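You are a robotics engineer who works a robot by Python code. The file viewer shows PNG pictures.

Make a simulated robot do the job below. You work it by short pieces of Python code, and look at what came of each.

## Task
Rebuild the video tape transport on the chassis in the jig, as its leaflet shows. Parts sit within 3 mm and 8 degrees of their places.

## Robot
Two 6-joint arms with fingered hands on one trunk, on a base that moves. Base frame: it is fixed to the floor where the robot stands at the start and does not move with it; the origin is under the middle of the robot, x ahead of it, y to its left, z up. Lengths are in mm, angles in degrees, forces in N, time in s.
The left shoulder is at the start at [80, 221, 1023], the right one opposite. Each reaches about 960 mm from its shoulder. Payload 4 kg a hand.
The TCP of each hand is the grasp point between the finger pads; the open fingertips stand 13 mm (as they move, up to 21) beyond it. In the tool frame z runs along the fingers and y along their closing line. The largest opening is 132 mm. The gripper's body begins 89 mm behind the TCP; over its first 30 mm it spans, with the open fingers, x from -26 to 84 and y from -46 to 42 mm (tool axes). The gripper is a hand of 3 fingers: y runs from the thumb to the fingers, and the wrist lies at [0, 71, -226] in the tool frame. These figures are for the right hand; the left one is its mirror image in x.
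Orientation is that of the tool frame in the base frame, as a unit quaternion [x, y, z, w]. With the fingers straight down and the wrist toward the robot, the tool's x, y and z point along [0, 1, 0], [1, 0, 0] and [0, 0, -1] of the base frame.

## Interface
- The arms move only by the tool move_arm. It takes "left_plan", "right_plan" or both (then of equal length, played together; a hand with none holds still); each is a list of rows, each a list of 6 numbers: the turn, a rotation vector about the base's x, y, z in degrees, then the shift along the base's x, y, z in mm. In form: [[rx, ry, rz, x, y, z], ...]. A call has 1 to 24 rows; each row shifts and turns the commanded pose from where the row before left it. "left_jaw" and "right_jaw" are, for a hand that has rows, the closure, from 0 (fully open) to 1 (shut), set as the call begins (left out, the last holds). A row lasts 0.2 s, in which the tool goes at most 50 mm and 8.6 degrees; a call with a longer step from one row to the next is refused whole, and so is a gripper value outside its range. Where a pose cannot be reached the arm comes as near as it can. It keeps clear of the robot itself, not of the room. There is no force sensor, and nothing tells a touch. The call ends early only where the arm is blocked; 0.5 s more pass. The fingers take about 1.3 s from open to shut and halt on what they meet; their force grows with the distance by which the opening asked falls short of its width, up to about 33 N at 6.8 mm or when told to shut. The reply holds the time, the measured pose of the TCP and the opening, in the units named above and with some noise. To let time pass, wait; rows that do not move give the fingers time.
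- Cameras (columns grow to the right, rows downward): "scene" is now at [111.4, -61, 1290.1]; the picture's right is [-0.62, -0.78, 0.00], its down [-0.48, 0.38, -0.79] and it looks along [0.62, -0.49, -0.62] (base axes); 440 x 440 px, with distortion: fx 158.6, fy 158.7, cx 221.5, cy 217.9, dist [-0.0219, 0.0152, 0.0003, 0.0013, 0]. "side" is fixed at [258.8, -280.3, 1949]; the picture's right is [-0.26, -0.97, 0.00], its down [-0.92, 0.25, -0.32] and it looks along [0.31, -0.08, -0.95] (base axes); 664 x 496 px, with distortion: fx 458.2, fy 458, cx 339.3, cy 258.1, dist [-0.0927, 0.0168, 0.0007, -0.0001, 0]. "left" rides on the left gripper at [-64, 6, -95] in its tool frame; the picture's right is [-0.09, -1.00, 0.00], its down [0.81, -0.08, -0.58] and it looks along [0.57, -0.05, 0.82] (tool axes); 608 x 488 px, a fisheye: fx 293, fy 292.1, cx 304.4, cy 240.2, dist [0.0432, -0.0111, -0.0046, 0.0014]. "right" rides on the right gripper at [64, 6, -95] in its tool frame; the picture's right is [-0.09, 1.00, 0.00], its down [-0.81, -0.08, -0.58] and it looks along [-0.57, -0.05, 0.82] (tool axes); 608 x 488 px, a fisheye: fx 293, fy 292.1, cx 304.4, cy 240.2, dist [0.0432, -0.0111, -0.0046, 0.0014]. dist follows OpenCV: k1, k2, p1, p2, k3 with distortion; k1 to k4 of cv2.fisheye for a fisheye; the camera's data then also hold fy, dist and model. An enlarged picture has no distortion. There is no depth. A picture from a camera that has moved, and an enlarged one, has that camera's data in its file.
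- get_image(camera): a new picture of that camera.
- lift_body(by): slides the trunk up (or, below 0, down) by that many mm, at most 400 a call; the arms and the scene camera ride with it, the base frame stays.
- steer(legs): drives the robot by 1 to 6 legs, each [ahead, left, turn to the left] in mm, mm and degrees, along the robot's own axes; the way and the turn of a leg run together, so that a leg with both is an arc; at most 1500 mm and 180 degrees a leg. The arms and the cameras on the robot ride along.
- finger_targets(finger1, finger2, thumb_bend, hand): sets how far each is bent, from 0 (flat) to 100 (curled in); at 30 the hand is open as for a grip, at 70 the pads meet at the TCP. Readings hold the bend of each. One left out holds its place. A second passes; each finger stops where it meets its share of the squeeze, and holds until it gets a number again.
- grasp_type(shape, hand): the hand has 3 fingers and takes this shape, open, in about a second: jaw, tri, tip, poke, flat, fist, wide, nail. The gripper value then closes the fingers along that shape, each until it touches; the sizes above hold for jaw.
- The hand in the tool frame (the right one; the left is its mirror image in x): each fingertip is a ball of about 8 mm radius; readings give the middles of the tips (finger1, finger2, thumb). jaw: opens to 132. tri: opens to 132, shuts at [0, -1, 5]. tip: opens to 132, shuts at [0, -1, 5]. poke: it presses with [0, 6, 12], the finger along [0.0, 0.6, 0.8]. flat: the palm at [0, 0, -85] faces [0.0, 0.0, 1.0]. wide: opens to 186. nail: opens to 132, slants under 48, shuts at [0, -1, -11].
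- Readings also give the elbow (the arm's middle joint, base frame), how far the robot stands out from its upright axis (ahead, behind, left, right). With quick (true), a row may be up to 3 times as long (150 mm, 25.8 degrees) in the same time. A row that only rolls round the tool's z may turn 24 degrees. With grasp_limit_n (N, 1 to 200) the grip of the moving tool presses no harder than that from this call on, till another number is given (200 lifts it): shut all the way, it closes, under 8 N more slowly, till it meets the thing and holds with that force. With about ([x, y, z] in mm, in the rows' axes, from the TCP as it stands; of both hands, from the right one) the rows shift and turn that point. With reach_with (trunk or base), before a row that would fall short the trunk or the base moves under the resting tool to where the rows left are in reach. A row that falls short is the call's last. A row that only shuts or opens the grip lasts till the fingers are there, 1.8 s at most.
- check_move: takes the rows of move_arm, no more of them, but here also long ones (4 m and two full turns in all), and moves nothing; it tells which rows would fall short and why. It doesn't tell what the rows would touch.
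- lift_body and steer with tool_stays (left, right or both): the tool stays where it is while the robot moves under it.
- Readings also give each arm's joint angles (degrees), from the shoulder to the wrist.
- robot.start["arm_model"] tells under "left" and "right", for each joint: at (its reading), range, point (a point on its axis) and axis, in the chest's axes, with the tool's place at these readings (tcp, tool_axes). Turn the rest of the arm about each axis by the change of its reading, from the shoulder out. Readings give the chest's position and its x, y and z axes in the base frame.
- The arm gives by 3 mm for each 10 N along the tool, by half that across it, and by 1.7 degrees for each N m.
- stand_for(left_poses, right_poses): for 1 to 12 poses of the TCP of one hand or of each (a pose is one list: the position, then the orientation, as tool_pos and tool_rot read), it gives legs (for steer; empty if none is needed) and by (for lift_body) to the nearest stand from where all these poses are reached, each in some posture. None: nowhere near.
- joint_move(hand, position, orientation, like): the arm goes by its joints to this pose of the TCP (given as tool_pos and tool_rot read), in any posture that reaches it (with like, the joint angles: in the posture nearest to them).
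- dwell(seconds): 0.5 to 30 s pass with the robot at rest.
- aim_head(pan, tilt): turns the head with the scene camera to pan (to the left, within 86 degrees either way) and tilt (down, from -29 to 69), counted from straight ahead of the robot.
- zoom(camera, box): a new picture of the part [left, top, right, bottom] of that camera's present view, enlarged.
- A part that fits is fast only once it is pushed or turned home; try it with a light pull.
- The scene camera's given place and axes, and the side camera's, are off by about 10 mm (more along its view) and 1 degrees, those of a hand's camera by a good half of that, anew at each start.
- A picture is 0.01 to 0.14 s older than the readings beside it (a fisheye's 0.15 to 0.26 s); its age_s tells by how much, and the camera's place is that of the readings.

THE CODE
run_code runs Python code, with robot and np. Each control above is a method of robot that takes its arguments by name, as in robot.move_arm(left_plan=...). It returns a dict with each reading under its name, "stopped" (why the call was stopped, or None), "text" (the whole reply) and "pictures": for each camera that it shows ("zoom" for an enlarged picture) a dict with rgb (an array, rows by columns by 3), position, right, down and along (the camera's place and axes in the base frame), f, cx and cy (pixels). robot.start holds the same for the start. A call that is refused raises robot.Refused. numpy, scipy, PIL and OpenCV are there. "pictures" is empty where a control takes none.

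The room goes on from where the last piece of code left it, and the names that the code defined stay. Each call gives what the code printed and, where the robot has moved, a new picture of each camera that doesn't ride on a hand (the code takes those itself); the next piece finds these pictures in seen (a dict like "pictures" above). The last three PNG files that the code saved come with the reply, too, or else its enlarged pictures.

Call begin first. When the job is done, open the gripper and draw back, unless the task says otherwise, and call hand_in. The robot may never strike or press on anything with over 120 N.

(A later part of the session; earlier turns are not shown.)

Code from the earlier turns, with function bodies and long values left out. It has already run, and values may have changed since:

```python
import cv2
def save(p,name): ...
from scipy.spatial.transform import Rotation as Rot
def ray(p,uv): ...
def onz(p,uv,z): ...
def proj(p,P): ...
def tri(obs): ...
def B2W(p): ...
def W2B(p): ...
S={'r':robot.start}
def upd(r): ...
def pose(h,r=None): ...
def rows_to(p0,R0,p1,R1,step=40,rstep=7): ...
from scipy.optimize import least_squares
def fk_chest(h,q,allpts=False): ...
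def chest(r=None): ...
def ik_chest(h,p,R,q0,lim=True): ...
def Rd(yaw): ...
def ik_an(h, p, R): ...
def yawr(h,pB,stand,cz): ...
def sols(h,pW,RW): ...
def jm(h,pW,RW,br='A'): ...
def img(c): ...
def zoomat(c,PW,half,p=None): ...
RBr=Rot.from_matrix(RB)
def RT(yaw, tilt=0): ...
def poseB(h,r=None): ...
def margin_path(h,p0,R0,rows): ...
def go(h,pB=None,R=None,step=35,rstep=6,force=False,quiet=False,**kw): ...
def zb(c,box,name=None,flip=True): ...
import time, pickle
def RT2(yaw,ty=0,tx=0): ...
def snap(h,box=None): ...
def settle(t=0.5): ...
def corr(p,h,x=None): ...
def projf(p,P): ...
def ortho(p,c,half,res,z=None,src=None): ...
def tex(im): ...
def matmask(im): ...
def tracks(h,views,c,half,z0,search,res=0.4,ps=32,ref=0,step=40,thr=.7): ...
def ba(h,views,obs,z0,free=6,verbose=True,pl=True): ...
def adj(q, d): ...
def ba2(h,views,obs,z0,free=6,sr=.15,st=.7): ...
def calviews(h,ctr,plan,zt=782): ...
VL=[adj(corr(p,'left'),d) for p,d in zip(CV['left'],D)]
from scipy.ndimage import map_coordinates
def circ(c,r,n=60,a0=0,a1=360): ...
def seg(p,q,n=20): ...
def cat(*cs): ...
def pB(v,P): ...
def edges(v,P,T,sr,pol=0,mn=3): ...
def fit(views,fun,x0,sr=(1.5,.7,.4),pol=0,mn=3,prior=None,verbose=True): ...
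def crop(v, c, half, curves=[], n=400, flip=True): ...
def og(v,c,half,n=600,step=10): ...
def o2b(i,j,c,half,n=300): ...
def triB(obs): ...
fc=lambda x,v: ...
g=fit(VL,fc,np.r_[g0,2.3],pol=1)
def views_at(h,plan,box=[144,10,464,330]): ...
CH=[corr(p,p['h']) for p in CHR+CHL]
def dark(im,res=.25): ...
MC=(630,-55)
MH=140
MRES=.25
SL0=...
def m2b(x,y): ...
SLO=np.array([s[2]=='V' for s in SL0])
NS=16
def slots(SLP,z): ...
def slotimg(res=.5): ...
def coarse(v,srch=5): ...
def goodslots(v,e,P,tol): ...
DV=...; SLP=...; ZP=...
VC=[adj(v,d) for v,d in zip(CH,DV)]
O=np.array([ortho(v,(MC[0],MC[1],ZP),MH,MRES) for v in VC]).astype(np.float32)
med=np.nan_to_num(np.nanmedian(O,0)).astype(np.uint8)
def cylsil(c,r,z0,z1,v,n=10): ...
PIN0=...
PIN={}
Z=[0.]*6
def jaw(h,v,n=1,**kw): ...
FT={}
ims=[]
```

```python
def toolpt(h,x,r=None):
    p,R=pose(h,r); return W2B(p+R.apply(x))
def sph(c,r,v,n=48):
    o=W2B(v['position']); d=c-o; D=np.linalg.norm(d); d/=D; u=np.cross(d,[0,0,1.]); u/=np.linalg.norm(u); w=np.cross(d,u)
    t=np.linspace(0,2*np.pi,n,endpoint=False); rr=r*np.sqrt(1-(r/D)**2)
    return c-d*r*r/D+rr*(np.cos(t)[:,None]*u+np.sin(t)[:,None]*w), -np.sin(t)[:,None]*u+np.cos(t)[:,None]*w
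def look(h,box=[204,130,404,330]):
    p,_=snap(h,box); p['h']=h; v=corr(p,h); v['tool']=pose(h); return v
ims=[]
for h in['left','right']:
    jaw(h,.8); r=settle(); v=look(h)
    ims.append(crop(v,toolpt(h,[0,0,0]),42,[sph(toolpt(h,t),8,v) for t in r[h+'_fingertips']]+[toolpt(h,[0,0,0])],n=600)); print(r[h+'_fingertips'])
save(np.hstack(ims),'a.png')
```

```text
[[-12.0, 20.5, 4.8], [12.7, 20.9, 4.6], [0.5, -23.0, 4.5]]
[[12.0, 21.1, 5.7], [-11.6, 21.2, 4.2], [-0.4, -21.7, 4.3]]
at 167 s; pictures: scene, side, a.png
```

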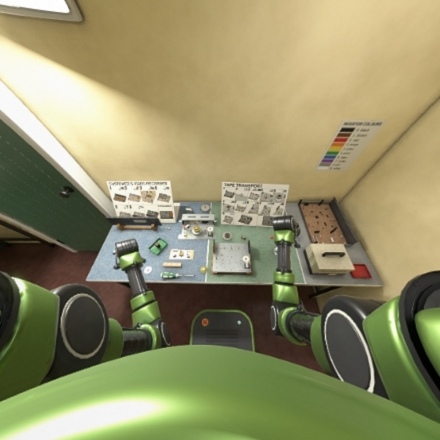

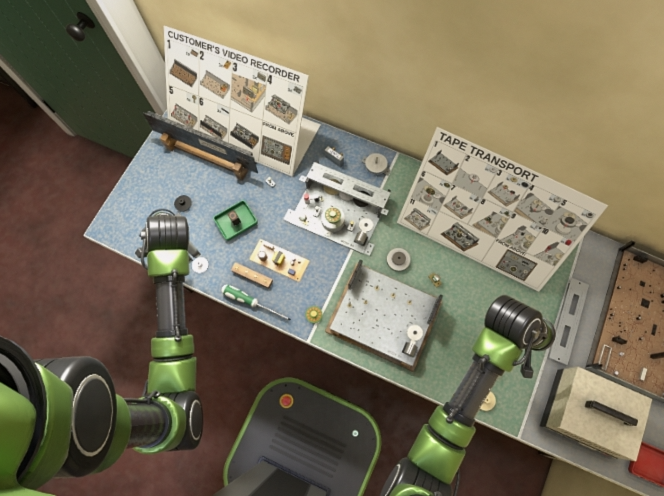

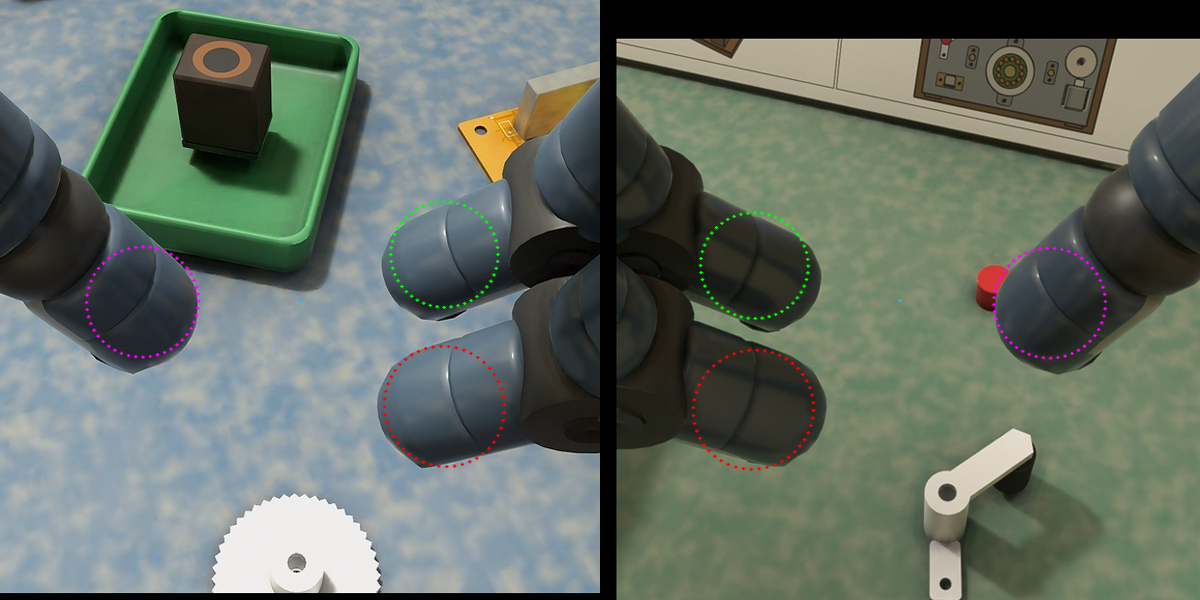

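```python
def rel(h,d=(0,0,0),rot=(0,0,0),step=10,about=None,wait=.5,**kw):
    d=B2W(np.array(d,float)); rv=B2W(np.array(rot,float))
    n=int(max(1,np.ceil(np.linalg.norm(d)/step),np.ceil(np.linalg.norm(rv)/4)))
    rows=[list(map(float,np.r_[rv/n,d/n]))]*n
    p0,R0=pose(h); mg,q=margin_path(h,p0,R0,rows)
    if mg<0.3: raise RuntimeError('margin %.1f %s'%(mg,q.round(0)))
    if about is not None: kw['about']=[float(x) for x in B2W(about)]
    for i in range(0,n,24):
        r=upd(robot.move_arm(**{h+'_plan':rows[i:i+24]},**kw))
        if r['stopped']: break
    if wait: r=settle(wait)
    return r
def place(model,x):
    R=Rot.from_rotvec(np.radians([x[3],x[4],0]))*Rot.from_euler('z',x[5],degrees=True)
    return R.apply(model[0])+x[:3],R.apply(model[1])
def occl(v,P,rad=10.5):
    # True where a finger hides the point
    h=v['h']; p,R=v['tool']; o=W2B(v['position']); m=np.zeros(len(P),bool)
    for t in v['tips']:
        t=np.array(t,float); sg=1 if t is v['tips'][2] else None
    for i,t in enumerate(v['tips']):
        sg=-1 if i==2 else 1
        for s in np.arange(0,70,4.):
            c=W2B(p+R.apply(np.array(t)+s*np.array([0,sg*(.72 if i==2 else .8),-.69 if i==2 else -.6])))
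            d=P-o; L=np.linalg.norm(d,axis=1); d=d/L[:,None]; tt=(c-o)@d.T
            m|=(np.linalg.norm(c-o-tt[:,None]*d,axis=1)<rad+(3 if s>12 else 0))&(tt<L+6)
    return m
def look(h,box=[184,100,424,340]):
    p,_=snap(h,box); p['h']=h; v=corr(p,h); v['tool']=pose(h); v['tips']=S['r'][h+'_fingertips']; return v
def fitpart(v,model,x0,prior=(5,5,5,3,3,1e-3),sr=(2.5,1.2,.6,.4),verbose=True,mask=True):
    vs=v if isinstance(v,list) else [v]; x0=np.array(x0,float); keep={}
    for w in vs:
        P=place(model(x0,w) if callable(model) else model,x0)[0]; keep[id(w)]=~occl(w,P) if (mask and 'tips' in w) else np.ones(len(P),bool)
    def fun(x,w):
        P,T=place(model(x,w) if callable(model) else model,x); return P[keep[id(w)]],T[keep[id(w)]]
    x=fit(vs,fun,x0,sr=sr,prior=prior,verbose=verbose); return x,fun(x,vs[0])
def intool(v,P):
    p,R=v['tool']; return R.inv().apply(B2W(P)-p)
M={}
M['gear']=cat(circ([0,0,18],2.28,30),circ([0,0,18],7,50),circ([0,0,3.5],22,160))
jaw('left',.75)
go('left',[539.7,446.7,835],-115); settle(); v=look('left')
x,cu=fitpart(v,M['gear'],[539.7,446.7,781.7,0,0,0],prior=(5,5,5,.2,.2,1e-3)); print(intool(v,x[:3]))
save(crop(v,x[:3]+[0,0,25],55,[cu],n=700),'a.png')
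```

```text
left at [539.  446.  833.9] yaw -115.2 tilt 0.2 w 32.6 mg 32
fit [530.89, 447.92, 784.66, -0.0, -0.0, 0.0] med 0.035 inl 0.92 n 13
[-8.41  1.53 49.41]
at 170 s; pictures: scene, side, a.png
```

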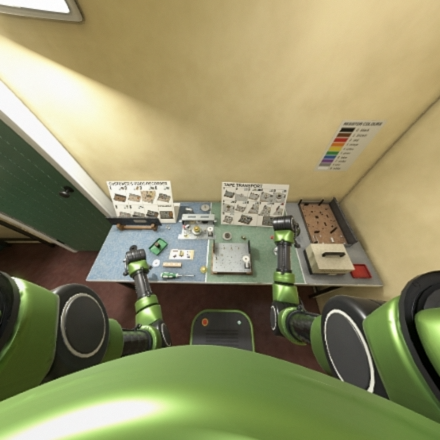

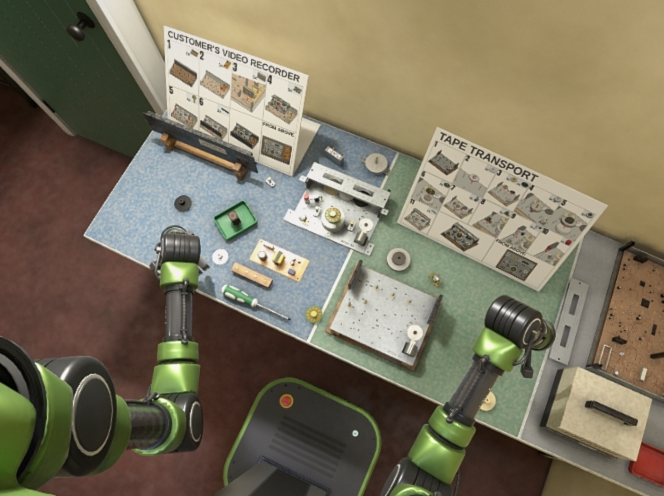

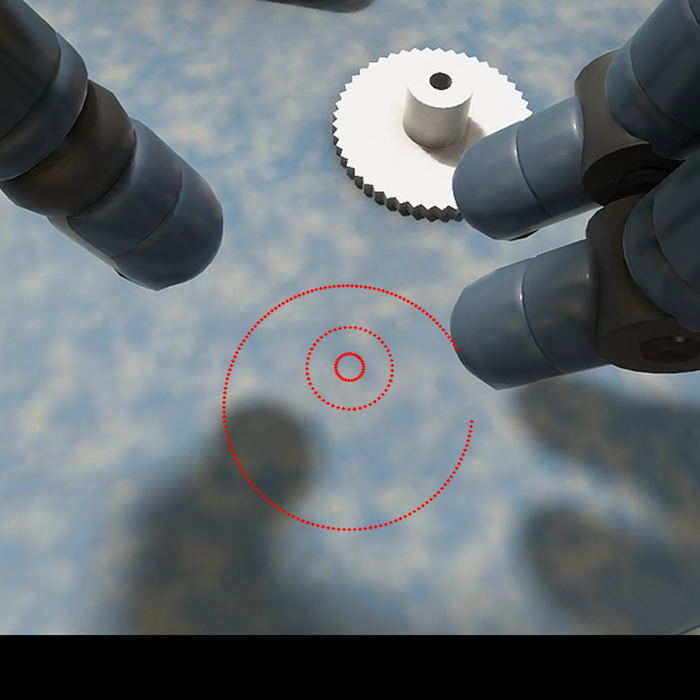

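```python
print(S['r']['text'])
now=img('side'); d=np.abs(now['rgb'].astype(int)-robot.start['pictures']['side']['rgb']).max(2)
save(np.hstack([now['rgb'],np.dstack([np.clip(d*3,0,255).astype(np.uint8)]*3)]),'b.png')
def uncrop(v,c,half,xy,n=400):
    uv=pB(v,np.array(c,float)); sc=v['f']/((B2W(c)-v['position'])@v['along']); k=n/(2*half*sc)
    return uv-(np.array(xy,float)-n/2)/k
uv=uncrop(v,x[:3]+[0,0,25],55,(441,81),700); g1=W2B(onz(v,uv,799.7)); print(g1)
v=look('left',[164,100,444,380])
x,cu=fitpart(v,M['gear'],[g1[0],g1[1],781.7,0,0,0],prior=(5,5,5,.2,.2,1e-3)); print(intool(v,x[:3]))
save(crop(v,x[:3]+[0,0,10],55,[cu],n=700),'a.png')
```

```text
time_s: 169.9
left_tool_pos: [699.5, -0.1, 834.1]
left_tool_rot: [0.844, -0.536, 0.001, 0.001]
left_gripper_width: 32.6
left_shape: jaw
left_bend: [60.0, 60.0, 61.0]
left_fingertips: [[-12.1, 24.3, 4.6], [11.7, 23.6, 5.2], [0.0, -25.0, 4.2]]
left_joint angles: [29.4, -8.5, 0.0, 97.0, -25.9, -56.8, -136.8]
left_elbow: [297.8, 28.5, 1106.3]
right_tool_pos: [283.9, -664.9, 950.2]
right_tool_rot: [0.172, 0.985, 0.0, -0.004]
right_gripper_width: 26.8
right_shape: jaw
right_bend: [62.0, 62.0, 62.0]
right_fingertips: [[12.0, 21.1, 5.7], [-11.6, 21.2, 4.2], [-0.4, -21.7, 4.3]]
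right_joint angles: [6.8, 2.2, 0.0, 105.0, -35.5, -87.5, -121.3]
right_elbow: [75.4, -352.1, 1110.2]
trunk travel left (down, up): [-736.0, 104.0]
robot x, y, heading: [113.8, -95.3, -39.1]
stands out: [534.0, 290.0, 507.0, 399.0]
chest position: [116.4, -95.6, 1484.4]
chest axes: [[0.7743, -0.6328, -0.0016], [0.6328, 0.7743, -0.0001], [0.0013, -0.0009, 1.0]]
head pan, tilt: [0.1, 55.1]
[583.64 407.42 799.7 ]
fit [583.48, 407.76, 782.1, 0.09, -0.07, 0.0] med 0.108 inl 0.68 n 171
[56.27 15.43 52.17]
at 170 s; pictures: b.png, a.png
```

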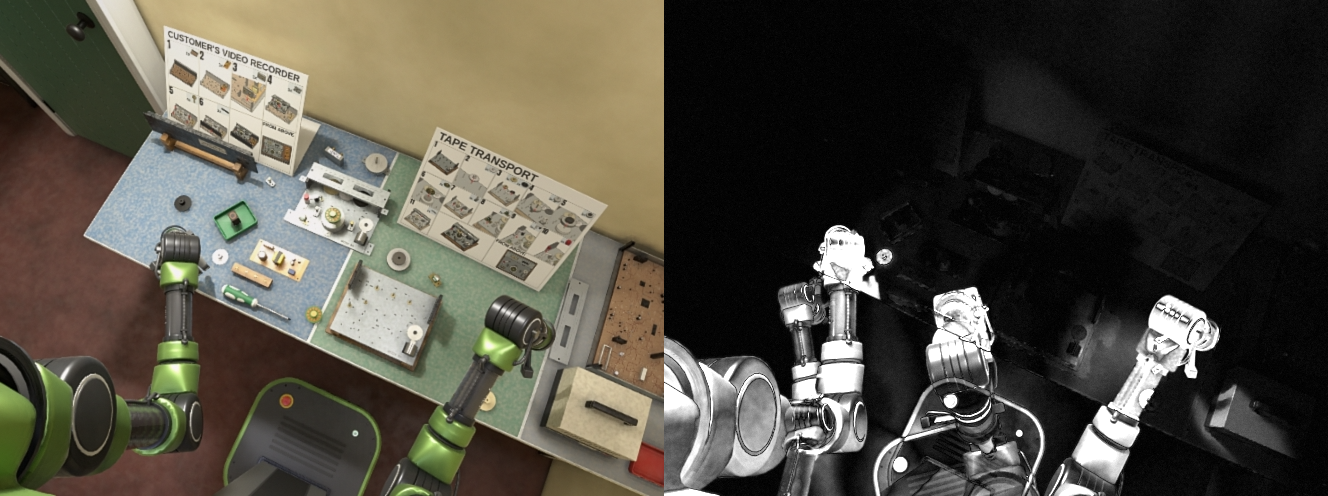

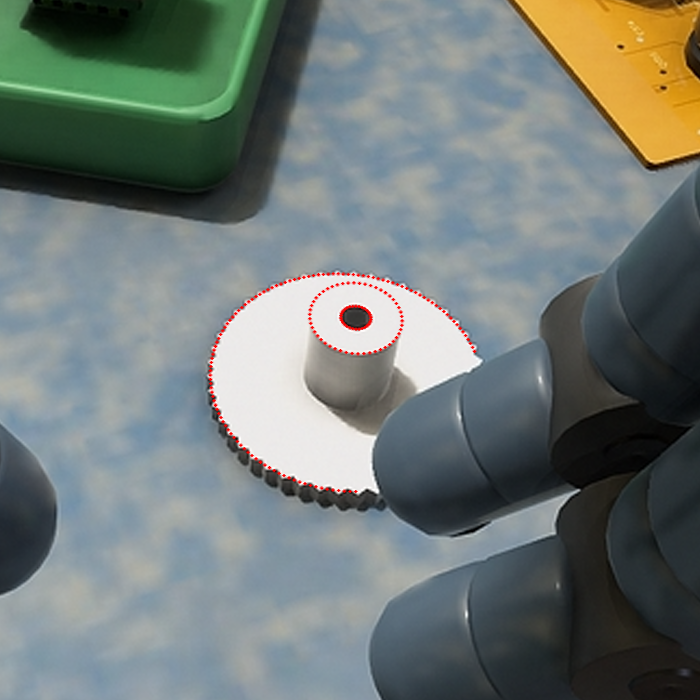

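```python
def tcp_for(c,yaw,off):
    # TCP (bench) so that bench point c lies at tool offset off
    return np.array(c,float)-W2B(RT(yaw).apply(off))
gp=x[:3].copy()
go('left',tcp_for(gp,-125,[0,3,52]),-125); settle(); v=look('left')
x,cu=fitpart(v,M['gear'],np.r_[gp,0,0,0],prior=(5,5,5,.2,.2,1e-3)); print(intool(v,x[:3]))
w=corr(img('left'),'left')
save(np.hstack([crop(v,x[:3]+[0,0,25],55,[cu],n=600),og(w,(590,380,797),90,600,20)]),'a.png')
```

```text
left at [584.8 410.9 834.6] yaw -124.9 tilt 0.3 w 32.6 mg 33
fit [583.01, 407.66, 782.04, -0.14, 0.07, -0.0] med 0.104 inl 0.73 n 166
[ 0.04  3.86 52.56]
at 171 s; pictures: scene, side, a.png
```

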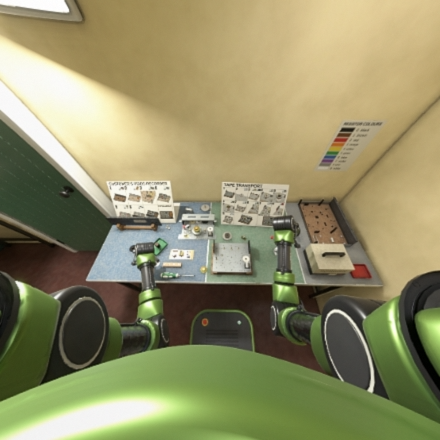

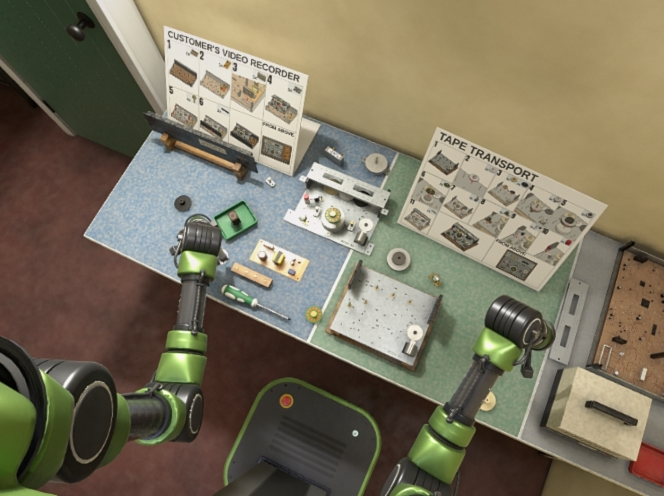

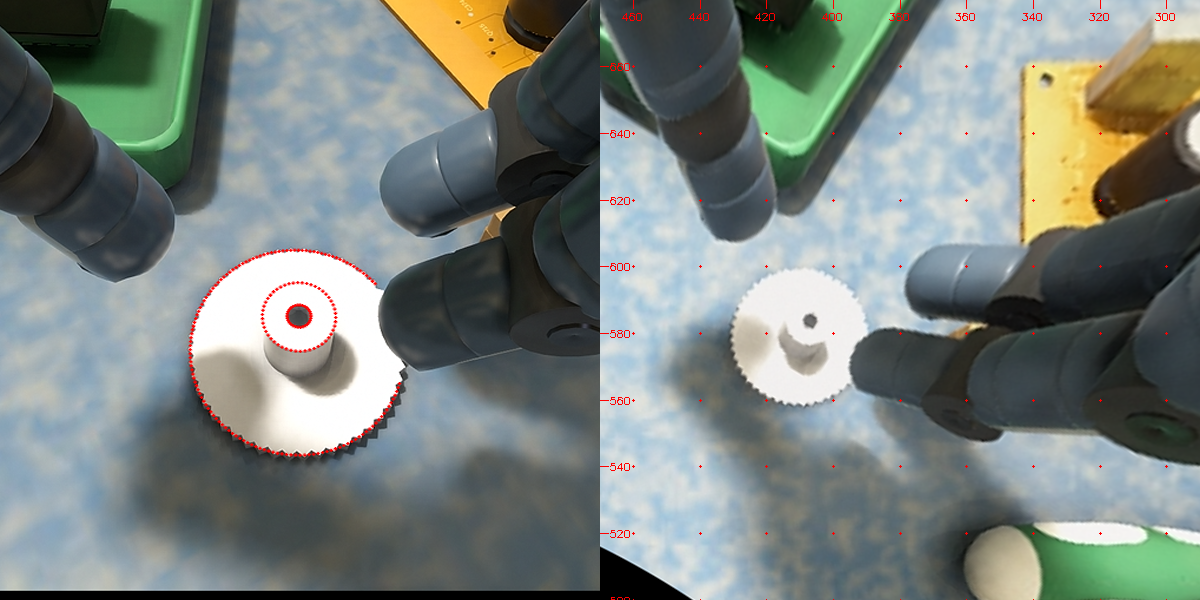

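```python
def toolplane(w,h,xp,res=.3):
    p,R=pose(h); ys=np.arange(-90,90,res); zs=np.arange(-95,25,res)
    Y,Zz=np.meshgrid(ys,zs); P=p+R.apply(np.stack([np.full(Y.size,xp),Y.ravel(),Zz.ravel()],1)); uv=proj(w,P).reshape(Y.shape+(2,)).astype(np.float32)
    im=cv2.remap(w['rgb'],uv[...,0],uv[...,1],cv2.INTER_CUBIC).copy()
    for y in range(-80,90,10):
        for z in range(-90,25,10): cv2.circle(im,(int((y+90)/res),int((z+95)/res)),1,(255,0,0),-1)
        if y%20==0: cv2.putText(im,str(y),(int((y+90)/res)-8,395),0,.4,(255,0,0),1)
    for z in range(-80,25,20): cv2.putText(im,str(z),(2,int((z+95)/res)+4),0,.4,(255,0,0),1)
    return im
jaw('left',.83); settle(); w=corr(img('left'),'left'); print(S['r']['left_fingertips'],S['r']['left_gripper_width'])
save(np.vstack([np.hstack([toolplane(w,'left',-12),toolplane(w,'left',0)]),np.hstack([toolplane(w,'left',-22),toolplane(w,'left',-10)])]),'a.png')
```

```text
[[-11.7, 18.8, 5.4], [11.3, 19.0, 4.9], [0.0, -20.2, 4.2]] 21.9
at 173 s; pictures: scene, side, a.png
```

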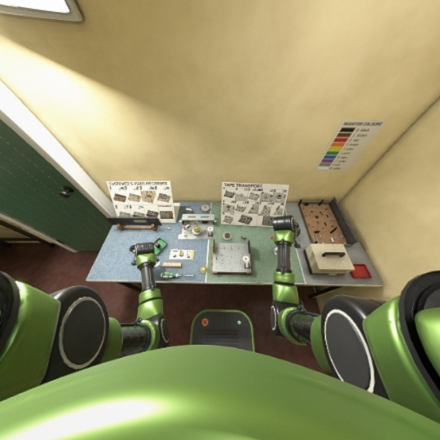

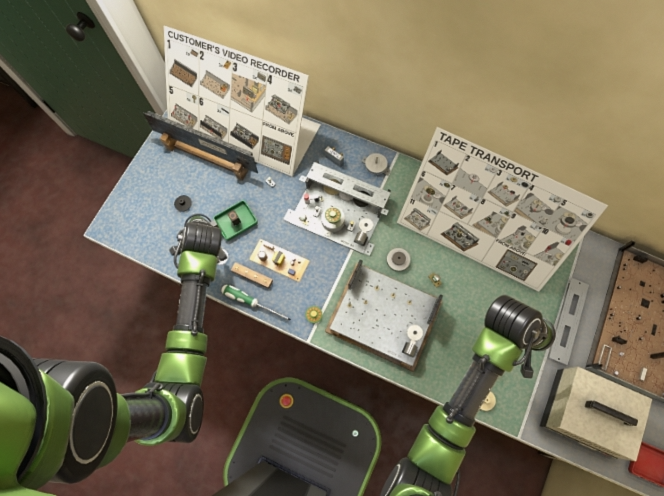

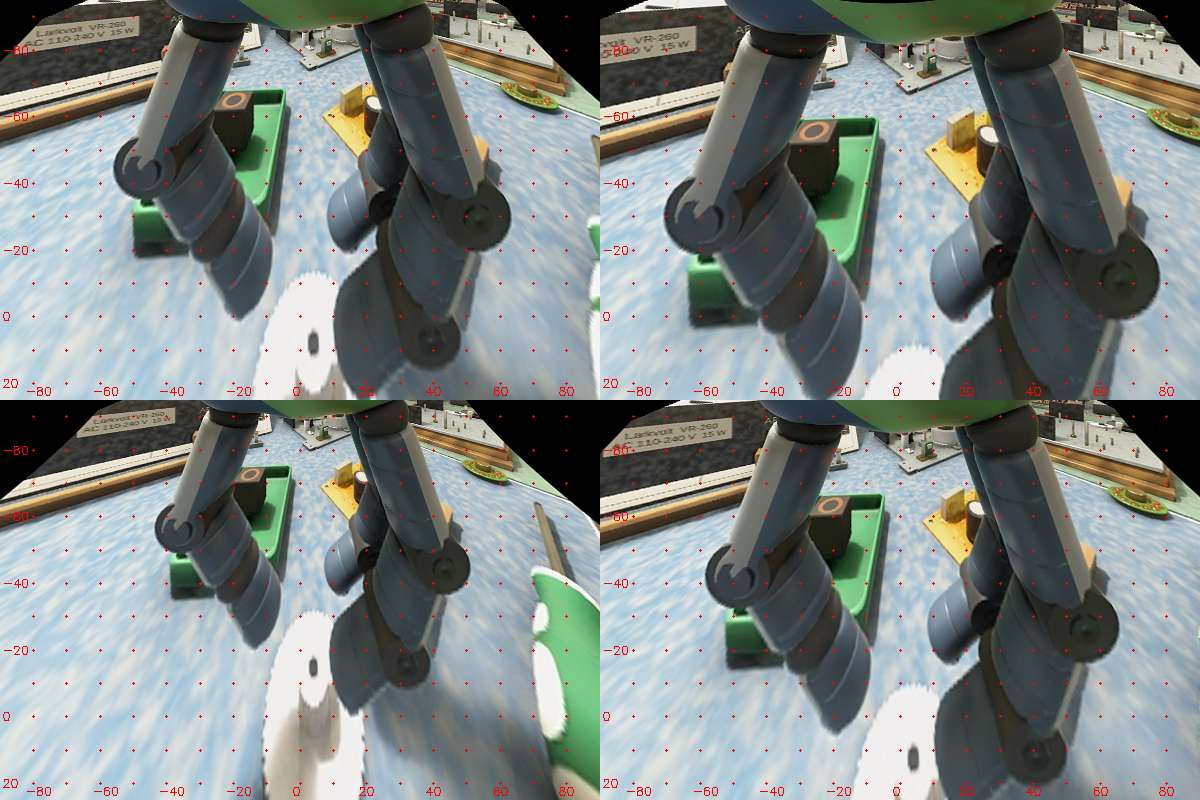

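```python
def totool(h,v,P,want):
    # bench shift of the hand that brings seen point P to tool coordinates want
    return W2B(v['tool'][1].apply(intool(v,P)-np.array(want,float)))
v=look('left'); x,cu=fitpart(v,M['gear'],x,prior=(5,5,5,.2,.2,1e-3))
d=totool('left',v,x[:3],[0,3,24]); print(d)
rel('left',d,step=8); v=look('left'); x,cu=fitpart(v,M['gear'],x,prior=(5,5,5,.2,.2,1e-3)); print(intool(v,x[:3]),poseB('left'))
d=totool('left',v,x[:3],[0,3,18.6]); print(d)
rel('left',d,step=4); v=look('left'); x,cu=fitpart(v,M['gear'],x,prior=(5,5,5,.2,.2,1e-3)); print(intool(v,x[:3]),poseB('left'))
save(crop(v,x[:3]+[0,0,10],40,[cu],n=600),'a.png')
```

```text
fit [582.86, 407.71, 782.11, -0.16, 0.18, -0.0] med 0.101 inl 0.71 n 159
[ -0.46  -0.57 -28.48]
fit [583.67, 408.12, 782.87, 0.49, -0.46, 0.0] med 0.071 inl 0.86 n 118
[ 1.43  2.18 24.12] (array([583.8 , 410.67, 807.  ]), np.float64(-124.96454085834978), np.float64(0.1619878368355217))
[ 1.63 -0.13 -5.53]
fit [584.4, 406.62, 782.6, 0.56, -0.44, 0.0] med 0.062 inl 0.89 n 114
[ 1.04  5.08 18.5 ] (array([586.49, 411.34, 801.1 ]), np.float64(-124.96454085834978), np.float64(0.1619878368355217))
at 176 s; pictures: scene, side, a.png
```

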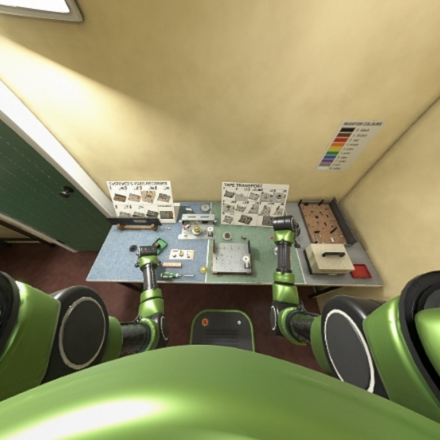

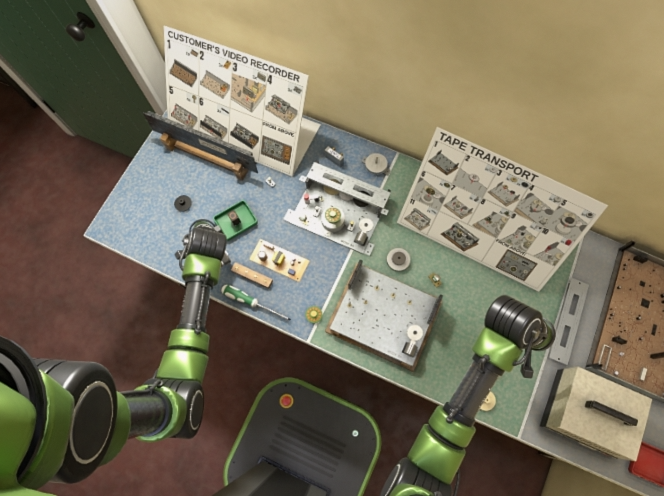

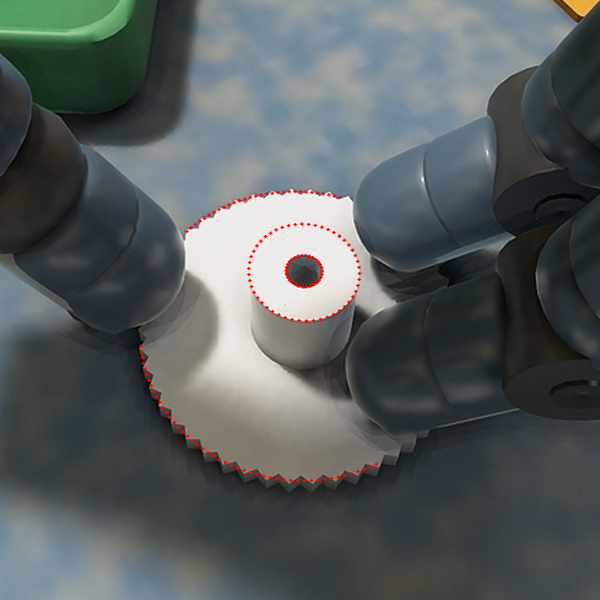

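```python
r=jaw('left',1,grasp_limit_n=6); r=settle(); print(r['left_gripper_width'],r['left_fingertips'])
r=jaw('left',1,grasp_limit_n=14); r=settle(); print(r['left_gripper_width'],r['left_fingertips'])
v=look('left'); x,cu=fitpart(v,M['gear'],x,prior=(5,5,5,3,3,1e-3)); print(intool(v,x[:3]),poseB('left')); a=crop(v,x[:3]+[0,0,10],40,[cu],n=600)
def topose(v,x):
    p,R=v['tool']; Rp=RBr*Rot.from_rotvec(np.radians([x[3],x[4],0]))*Rot.from_euler('z',x[5],degrees=True)
    return R.inv().apply(B2W(x[:3])-p),R.inv()*Rp
def frompose(v,G):
    p,R=v['tool']; Rp=RBr.inv()*R*G[1]; z=Rp.apply([0,0,1.]); ax=np.cross([0,0,1.],z); s=np.linalg.norm(ax); rv=ax/max(s,1e-9)*np.arctan2(s,z[2])
    yaw=np.degrees((Rot.from_rotvec(rv).inv()*Rp).as_rotvec()[2])
    return np.r_[W2B(p+R.apply(G[0])),np.degrees(rv[:2]),yaw]
G=topose(v,x)
rel('left',[0,0,30],step=6); v=look('left'); x,cu=fitpart(v,M['gear'],frompose(v,G),prior=(5,5,5,3,3,1e-3)); print(intool(v,x[:3]),poseB('left')); G=topose(v,x)
save(np.hstack([a,crop(v,x[:3]+[0,0,10],40,[cu],n=600)]),'a.png')
```

```text
3.2 [[-11.8, 10.0, 4.6], [11.9, 9.3, 5.0], [0.1, -8.7, 3.5]]
3.2 [[-11.8, 10.0, 4.6], [12.4, 5.7, 4.0], [0.8, -7.9, 3.0]]
fit [585.0, 406.51, 785.3, 0.73, -5.11, 0.0] med 0.048 inl 0.84 n 56
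[ 1.62  4.72 15.69] (array([586.42, 411.28, 801.  ]), np.float64(-124.96454085834978), np.float64(0.1619878368355217))
fit [589.93, 408.26, 810.9, 21.14, -14.45, 0.0] med 0.098 inl 0.76 n 25
[ 4.05 -1.46 20.59] (array([585.81, 409.35, 831.5 ]), np.float64(-124.96454085834978), np.float64(0.1619878368355217))
at 181 s; pictures: scene, side, a.png
```

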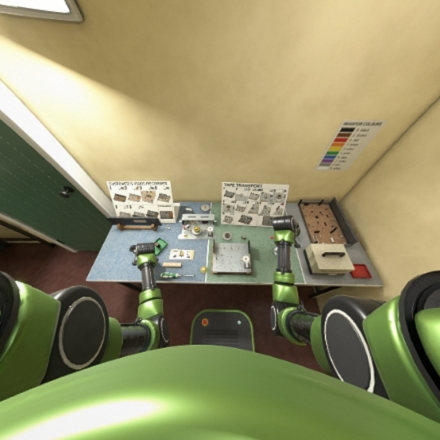

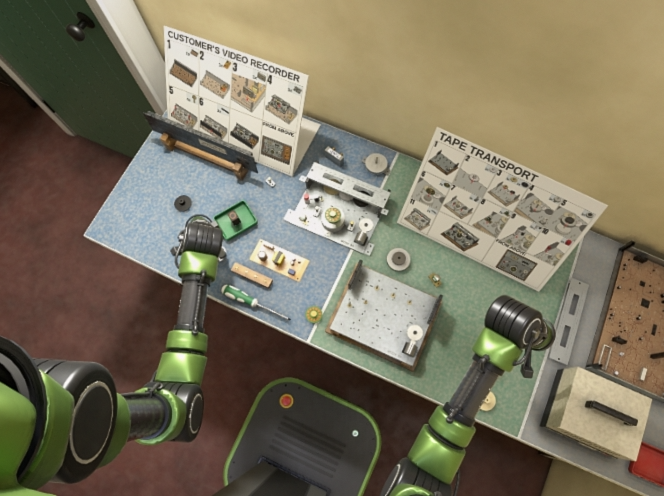

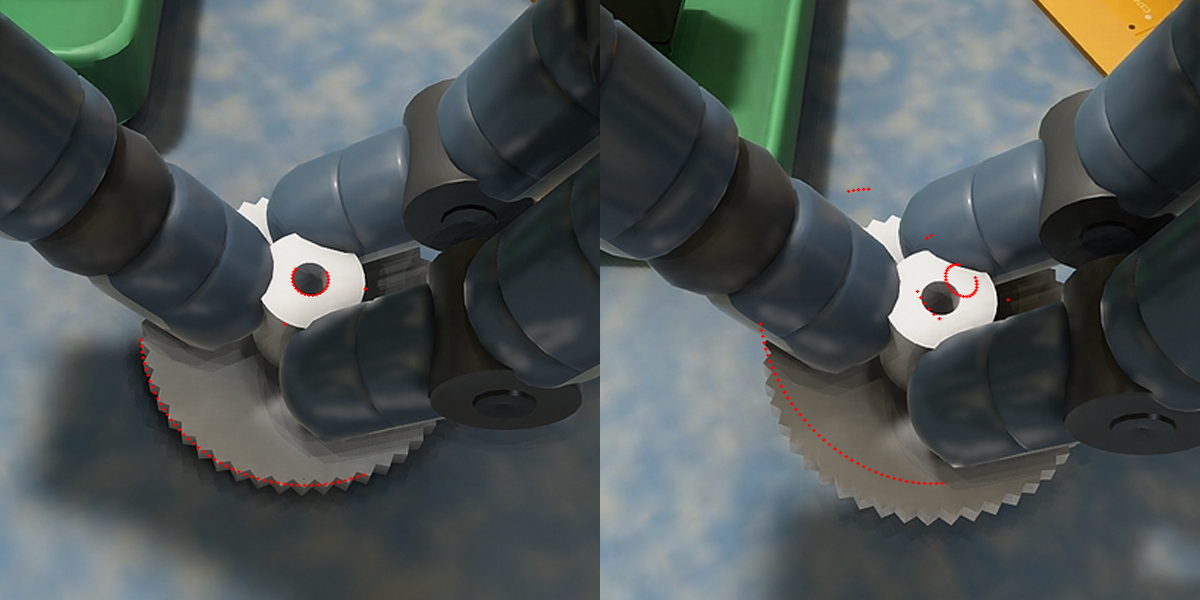

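```python
o=np.median([ortho(w,(g[0],g[1],785.2),26,.08).astype(np.float32) for w in VL],0)
n=o.shape[0]; t=np.linspace(0,2*np.pi,1440,endpoint=False)
prof=map_coordinates(o[...,0],[(n-1)/2-22*np.cos(t)/.08,(n-1)/2-22*np.sin(t)/.08],order=1); F=np.fft.rfft(prof); N=np.argmax(abs(F[20:100]))+20; ph=-np.degrees(np.angle(F[N]))/N; print(N,ph)
def teeth(N,ri,ro,z,n=2):
    cs=[]
    for k in range(N):
        a=[np.radians(360/N*(k+s)) for s in(-.5,0,.5)]; q=[np.array([r*np.cos(t),r*np.sin(t),z]) for r,t in zip((ri,ro,ri),a)]
        for u,w in((q[0],q[1]),(q[1],q[2])): cs.append(seg(u+(w-u)*.15,u+(w-u)*.85,n))
    return cat(*cs)
xt=fit(VL,lambda x,v:place(teeth(N,x[0],x[1],0),np.r_[g[0],g[1],x[2],0,0,x[3]]),[21.3,22.8,785.2,ph],sr=(.6,.4,.3),pol=-1)
save(np.hstack([o.astype(np.uint8)[:600,:600],crop(VL[3],np.r_[g[:2],785],26,[place(teeth(N,xt[0],xt[1],0),np.r_[g[0],g[1],xt[2],0,0,xt[3]])],n=600)]),'a.png')
```

```text
48 -3.6477791468302407
fit [21.55, 22.53, 785.23, -3.64] med 0.040 inl 0.99 n 2253
at 181 s; pictures: a.png
```

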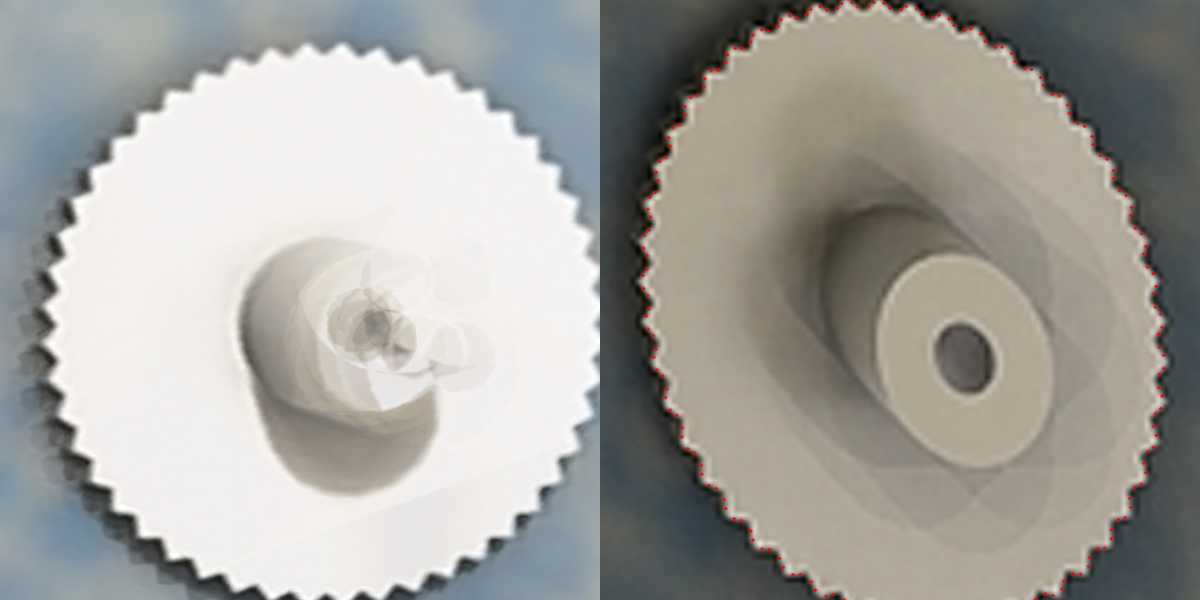

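```python
def occl(v,P,rad=8.7):
    p,R=v['tool']; o=W2B(v['position']); m=np.zeros(len(P),bool); d=P-o; L=np.linalg.norm(d,axis=1); d=d/L[:,None]
    for i,t in enumerate(v['tips']):
        sg=-1 if i==2 else 1; t=np.array(t,float); e=np.clip((abs(t[1])-19)/56,-.3,1)
        j1=t+[0,sg*(14-16*e),-18-4*e]; j2=np.array([t[0],sg*(47+10*e),-43])
        for a,b,r0,r1 in((t,j1,rad,rad+1),(j1,j2,rad+1,rad+3.5)):
            for s in np.linspace(0,1,9):
                c=W2B(p+R.apply(a+(b-a)*s)); tt=d@(c-o)
                m|=(np.linalg.norm(c-o-tt[:,None]*d,axis=1)<r0+(r1-r0)*s)&(tt<L+8)
    return m
def score(vs,model,x,tol=.15):
    s=0
    for w in (vs if isinstance(vs,list) else [vs]):
        P,T=place(model(x,w) if callable(model) else model,x); k=~occl(w,P) if 'tips' in w else np.ones(len(P),bool)
        e=edges(w,P[k],T[k],.5); r=((pB(w,P[k])-e[0])*e[1]).sum(1)/e[3]; s+=(e[2]&(abs(r)<tol)).sum()
    return s
def multifit(v,model,starts,**kw):
    res=[]
    for x0 in starts:
        try: x,cu=fitpart(v,model,x0,verbose=False,**kw); res.append((score(v,model,x),x,cu))
        except Exception as e: pass
    res.sort(key=lambda t:-t[0]); print('best',res[0][1].round(2).tolist(),'scores',[int(t[0]) for t in res[:5]],'of',len(res[0][2][0]))
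    return res[0][1],res[0][2]
M['gear']=cat(circ([0,0,18],2.28,40),circ([0,0,18],7,60),teeth(48,21.5,22.55,3.5))
v=look('left',[234,140,384,290])
G0=(np.array([1.0,4.7,18.]),RT(-125).inv()*RBr); x0=frompose(v,G0)
x,cu=multifit(v,M['gear'],[x0+[0,0,dz,0,0,y] for y in np.arange(0,7.5,1.5) for dz in(0,1.5)],prior=(3,3,3,3,3,5),sr=(1.2,.7,.5,.3)); print(intool(v,x[:3])); G=topose(v,x)
save(crop(v,x[:3]+[0,0,8],30,[cu],n=800),'a.png')
```

```text
best [582.95, 406.45, 814.2, 1.01, 1.71, 1.52] scores [34, 30, 23, 22, 21] of 113
[-0.64  4.02 17.3 ]
at 181 s; pictures: a.png
```

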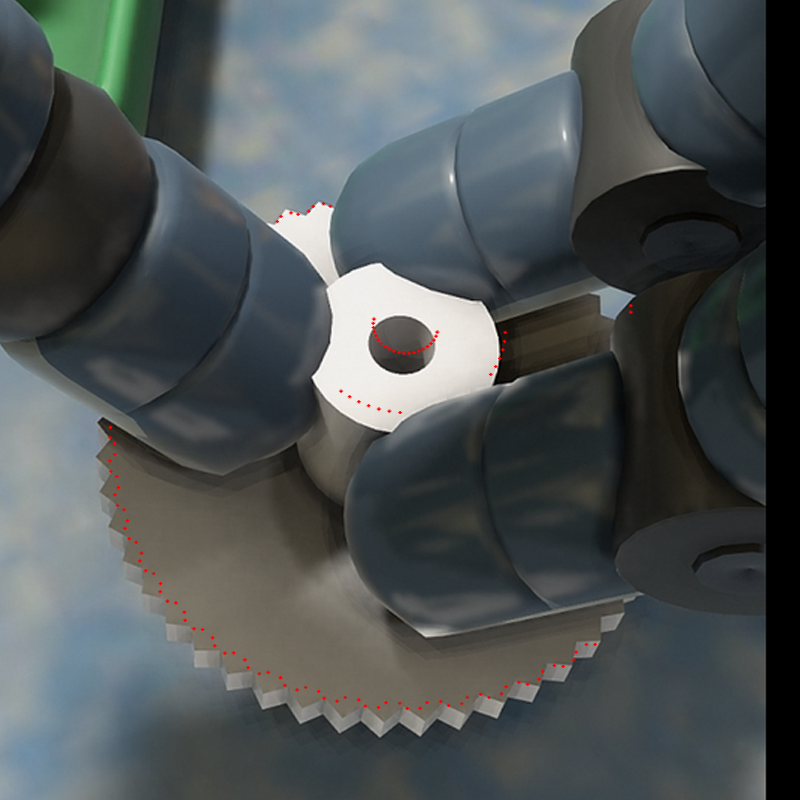

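```python
def occl(v,P,rad=8.5):
    p,R=v['tool']; o=W2B(v['position']); m=np.zeros(len(P),bool); d=P-o; L=np.linalg.norm(d,axis=1); d=d/L[:,None]
    for i,t in enumerate(v['tips']):
        sg=-1 if i==2 else 1; t=np.array(t,float); e=np.clip((abs(t[1])-19)/56,-.3,1)
        j1=t+[0,sg*(14-16*e),-18-4*e]; j2=np.array([t[0],sg*(47+10*e),-43])
        for a,b,r0,r1 in((t,j1,rad,rad+1),(j1,j2,rad+1,rad+3.5)):
            for s in np.linspace(0,1,9):
                c=W2B(p+R.apply(a+(b-a)*s)); tt=d@(c-o); q=np.linalg.norm(c-o-tt[:,None]*d,axis=1); rr=r0+(r1-r0)*s
                m|=(q<rr)&(tt-np.sqrt(np.maximum(rr*rr-q*q,0))<L)
    return m
def gradmaps(v,sig):
    key=('g',round(sig,1))
    if key not in v:
        f=np.log(v['rgb'].astype(np.float32)+25); f=cv2.GaussianBlur(f,(0,0),1.0)
        gx=cv2.Sobel(f,cv2.CV_32F,1,0)/8; gy=cv2.Sobel(f,cv2.CV_32F,0,1)/8
        J=np.stack([(gx*gx).sum(2),(gx*gy).sum(2),(gy*gy).sum(2)],-1); tr=J[...,0]+J[...,2]
        J=J/(tr+.02**2)[...,None]
        v[key]=cv2.GaussianBlur(np.dstack([J[...,0]-J[...,2],2*J[...,1]]),(0,0),max(sig,.5))
    return v[key]
def gsearch(vs,model,x0,sd,iters=10,pop=500,blur=(1.0,.12),seed=0):
    vs=vs if isinstance(vs,list) else [vs]; rng=np.random.default_rng(seed); x0=np.array(x0,float); sd=np.array(sd,float)
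    ms=[]
    for w in vs:
        m=model(x0,w) if callable(model) else model; P=place(m,x0)[0]; k=~occl(w,P,7.5) if 'tips' in w else np.ones(len(P),bool); ms.append((m[0][k],m[1][k]))
    def sc(X,b):
        R=(Rot.from_rotvec(np.radians(np.c_[X[:,3:5],0*X[:,0]]))*Rot.from_euler('z',X[:,5:6],degrees=True)).as_matrix(); tot=0
        for w,m in zip(vs,ms):
            P=np.einsum('nij,kj->nki',R,m[0])+X[:,None,:3]; T=np.einsum('nij,kj->nki',R,m[1])
            uv=pB(w,P); t=pB(w,P+.05*T)-uv; t/=np.linalg.norm(t,axis=2,keepdims=True)+1e-9
            s=w['f']/((B2W(x0[:3])-w['position'])@w['along']); gm=gradmaps(w,b*s)
            g=cv2.remap(gm,uv[...,0].astype(np.float32),uv[...,1].astype(np.float32),cv2.INTER_LINEAR)
            tot=tot+(g[...,0]*(t[...,1]**2-t[...,0]**2)-g[...,1]*2*t[...,0]*t[...,1]).sum(1)
        return tot/sum(len(m[0]) for m in ms)-.004*(((X-x0)/np.maximum(sd,1e-6))**2).sum(1)
    X=x0+rng.normal(size=(pop*3,6))*sd
    for it,b in enumerate(np.geomspace(blur[0],blur[1],iters)):
        s=sc(X,b); o=np.argsort(-s)[:pop//8]; E=X[o]
        i,j,k=rng.integers(0,len(E),(3,pop)); X=np.vstack([E,E[i]+(E[j]-E[k])*rng.uniform(.2,.8,(pop,1))+rng.normal(size=(pop,6))*np.minimum(sd,[b*.3]*3+[b*1.]*3)])
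    s=sc(X,b); return X[s.argmax()],s.max()
def gfit(vs,model,x0,sd,n=3,prior=None,**kw):
    rs=sorted([gsearch(vs,model,x0,sd,iters=24,seed=i,**kw) for i in range(n)],key=lambda t:-t[1]); print('search',[round(float(t[1]),3) for t in rs],end=' ')
    return fitpart(vs,model,rs[0][0],prior=prior or np.maximum(np.array(sd)*1.,1e-3),sr=(.5,.35,.3))
t0=time.time(); x,cu=gfit(v,M['gear'],x0,(1.5,1.5,1.5,3,3,4)); print(time.time()-t0,intool(v,x[:3])); G=topose(v,x)
save(crop(v,x[:3]+[0,0,8],30,[cu],n=800),'a.png')
```

```text
search [0.706, 0.706, 0.706] fit [584.05, 407.08, 811.85, 2.18, -1.97, -1.18] med 0.020 inl 0.99 n 140
5.55559778213501 [-0.09  2.88 19.65]
at 181 s; pictures: a.png
```

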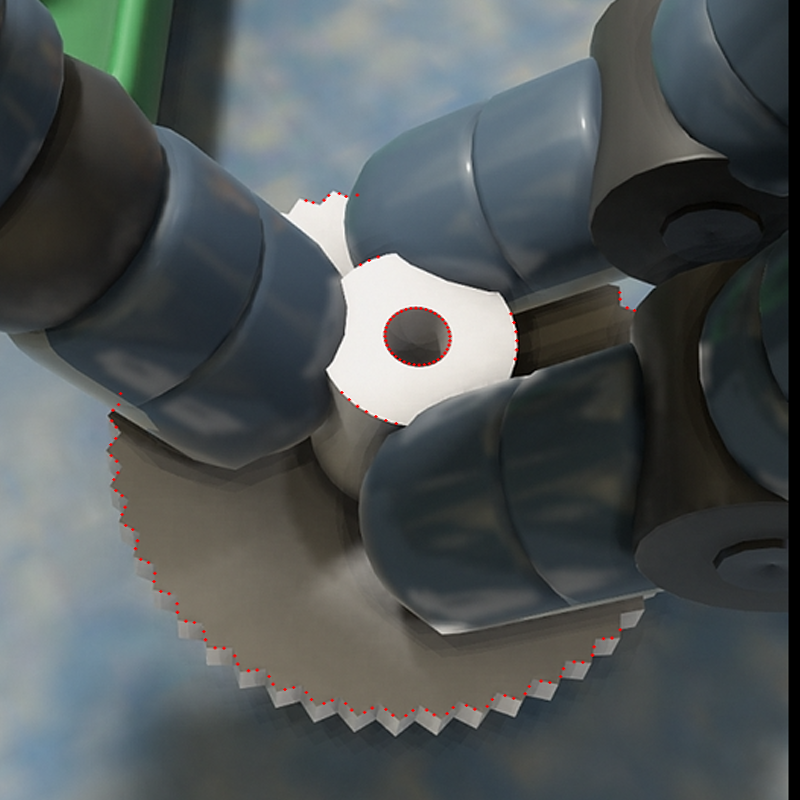

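```python
HID=np.zeros(len(SLP),bool)
def loc(v,srch=5,verbose=True,init=None):
    D=coarse(v,srch) if init is None else np.array(init,float); v['sm']=cv2.GaussianBlur(v['rgb'].astype(np.float32),(0,0),.7)
    P,T=slots(SLP,ZP); vis=np.repeat(~HID,NS)
    if 'tips' in v: vis&=~occl(v,P)
    for sr,tol in[(1.1,1.1),(1.,.9),(.8,.7),(.6,.4),(.5,.25)]:
        w=adj(v,D); e=edges(w,P,T,sr,1,2); e=(e[0],e[1],e[2]&vis,e[3]); g_=goodslots(w,e,P,tol)
        def f(d):
            r=(((pB(adj(v,d),P)-e[0])*e[1]).sum(1)/e[3])[g_]/.2
            return np.r_[np.sign(r)*np.sqrt(np.log1p(r*r)),d/[.06,.06,.06,3,3,3]]
        o=least_squares(f,D); D=o.x
    n=g_.sum(); w=adj(v,D); w['D']=D; w['n']=n/NS
    if 'tool' in v:
        p,R=v['tool']; dR=Rot.from_rotvec(np.radians(B2W(D[:3]))); w['tool']=(w['position']+dR.apply(p-v['position']),dR*R)
    if verbose: print('loc',D.round(2).tolist(),'slots %.0f med %.3f'%(n/NS,np.median(abs(o.fun[:n]))*.2 if n else 9))
    return w
def lookc(h,box=[154,50,454,350],**kw): return loc(look(h,box),**kw)
def tcpv(v): return W2B(v['tool'][0])
go('left',[584,407,925]); go('left',[640,100,925],-135)
Rt=RT(-135); zax=W2B((Rt*G[1]).apply([0,0,1.])); ax=np.cross(zax,[0,0,1.]); Rt=Rot.from_rotvec(B2W(ax))*Rt
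tgt=np.r_[PIN['idler'][:2],ZP+21+20]-W2B(Rt.apply(G[0]))
go('left',[tgt[0],tgt[1],925],Rt); go('left',tgt,Rt,step=15); settle()
v=lookc('left'); x,cu=fitpart(v,M['gear'],frompose(v,G),prior=(1,1,1,1,1,1),sr=(.5,.35,.3)); print(intool(v,x[:3]))
save(crop(v,x[:3],70,[cu,slots(SLP,ZP)],n=800),'a.png')
```

```text
left at [582.6 407.6 925. ] yaw -125.0 tilt 0.2 w 3.5 mg 27
left at [640.6  99.7 927.2] yaw -135.0 tilt 0.3 w 2.1 mg 28
left at [673.4 -54.7 925.7] yaw -134.9 tilt 3.0 w 2.1 mg 23
left at [676.9 -56.  872.8] yaw -134.9 tilt 3.0 w 2.1 mg 25
loc [-0.04, 0.02, -0.05, 1.32, -1.34, -2.95] slots 16 med 0.101
fit [674.0, -58.87, 852.61, 1.03, 2.28, -11.5] med 0.114 inl 0.64 n 59
[-1.62  3.1  17.16]
at 189 s; pictures: scene, side, a.png
```

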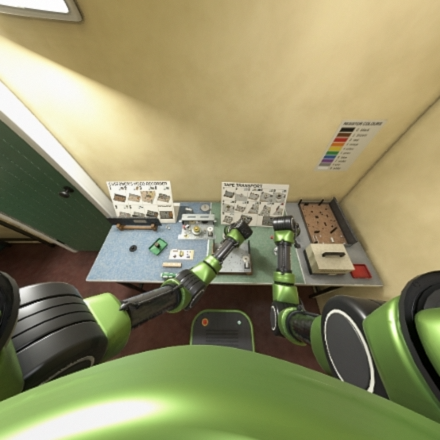

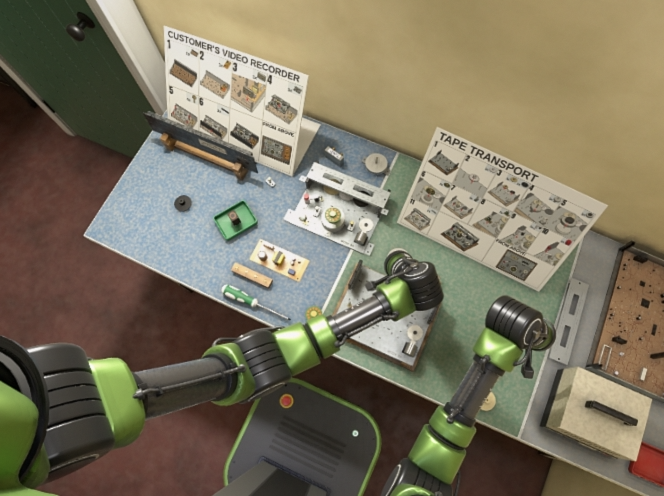

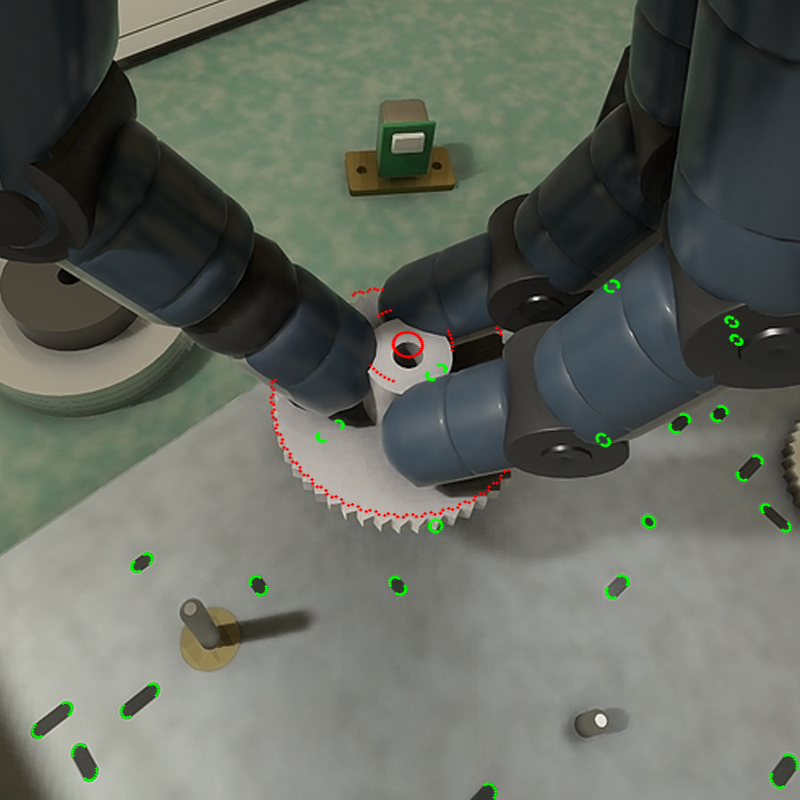

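```python
for i in range(2):
    r=settle(1.0); v=look('left',[234,140,384,290]); x,cu=gfit(v,M['gear'],frompose(v,G),(1.5,1.5,1.5,3,3,4),n=2); print(intool(v,x[:3]),r['left_gripper_width'],r['left_fingertips']); G=topose(v,x)
save(crop(v,x[:3]+[0,0,8],30,[cu],n=800),'a.png')
```

```text
search [0.647, 0.646] fit [672.89, -59.28, 853.63, -0.55, 1.48, -12.21] med 0.023 inl 0.99 n 131
[-0.69  3.76 19.47] 2.1 [[-12.2, 9.0, 3.8], [11.6, 7.1, 3.2], [0.4, -7.9, 4.8]]
search [0.642, 0.641] fit [672.84, -59.21, 853.63, -0.55, 1.47, -12.21] med 0.023 inl 0.99 n 132
[-0.78  3.75 19.47] 2.1 [[-12.2, 9.0, 3.8], [11.6, 7.1, 3.2], [0.4, -7.9, 4.8]]
at 191 s; pictures: scene, side, a.png
```

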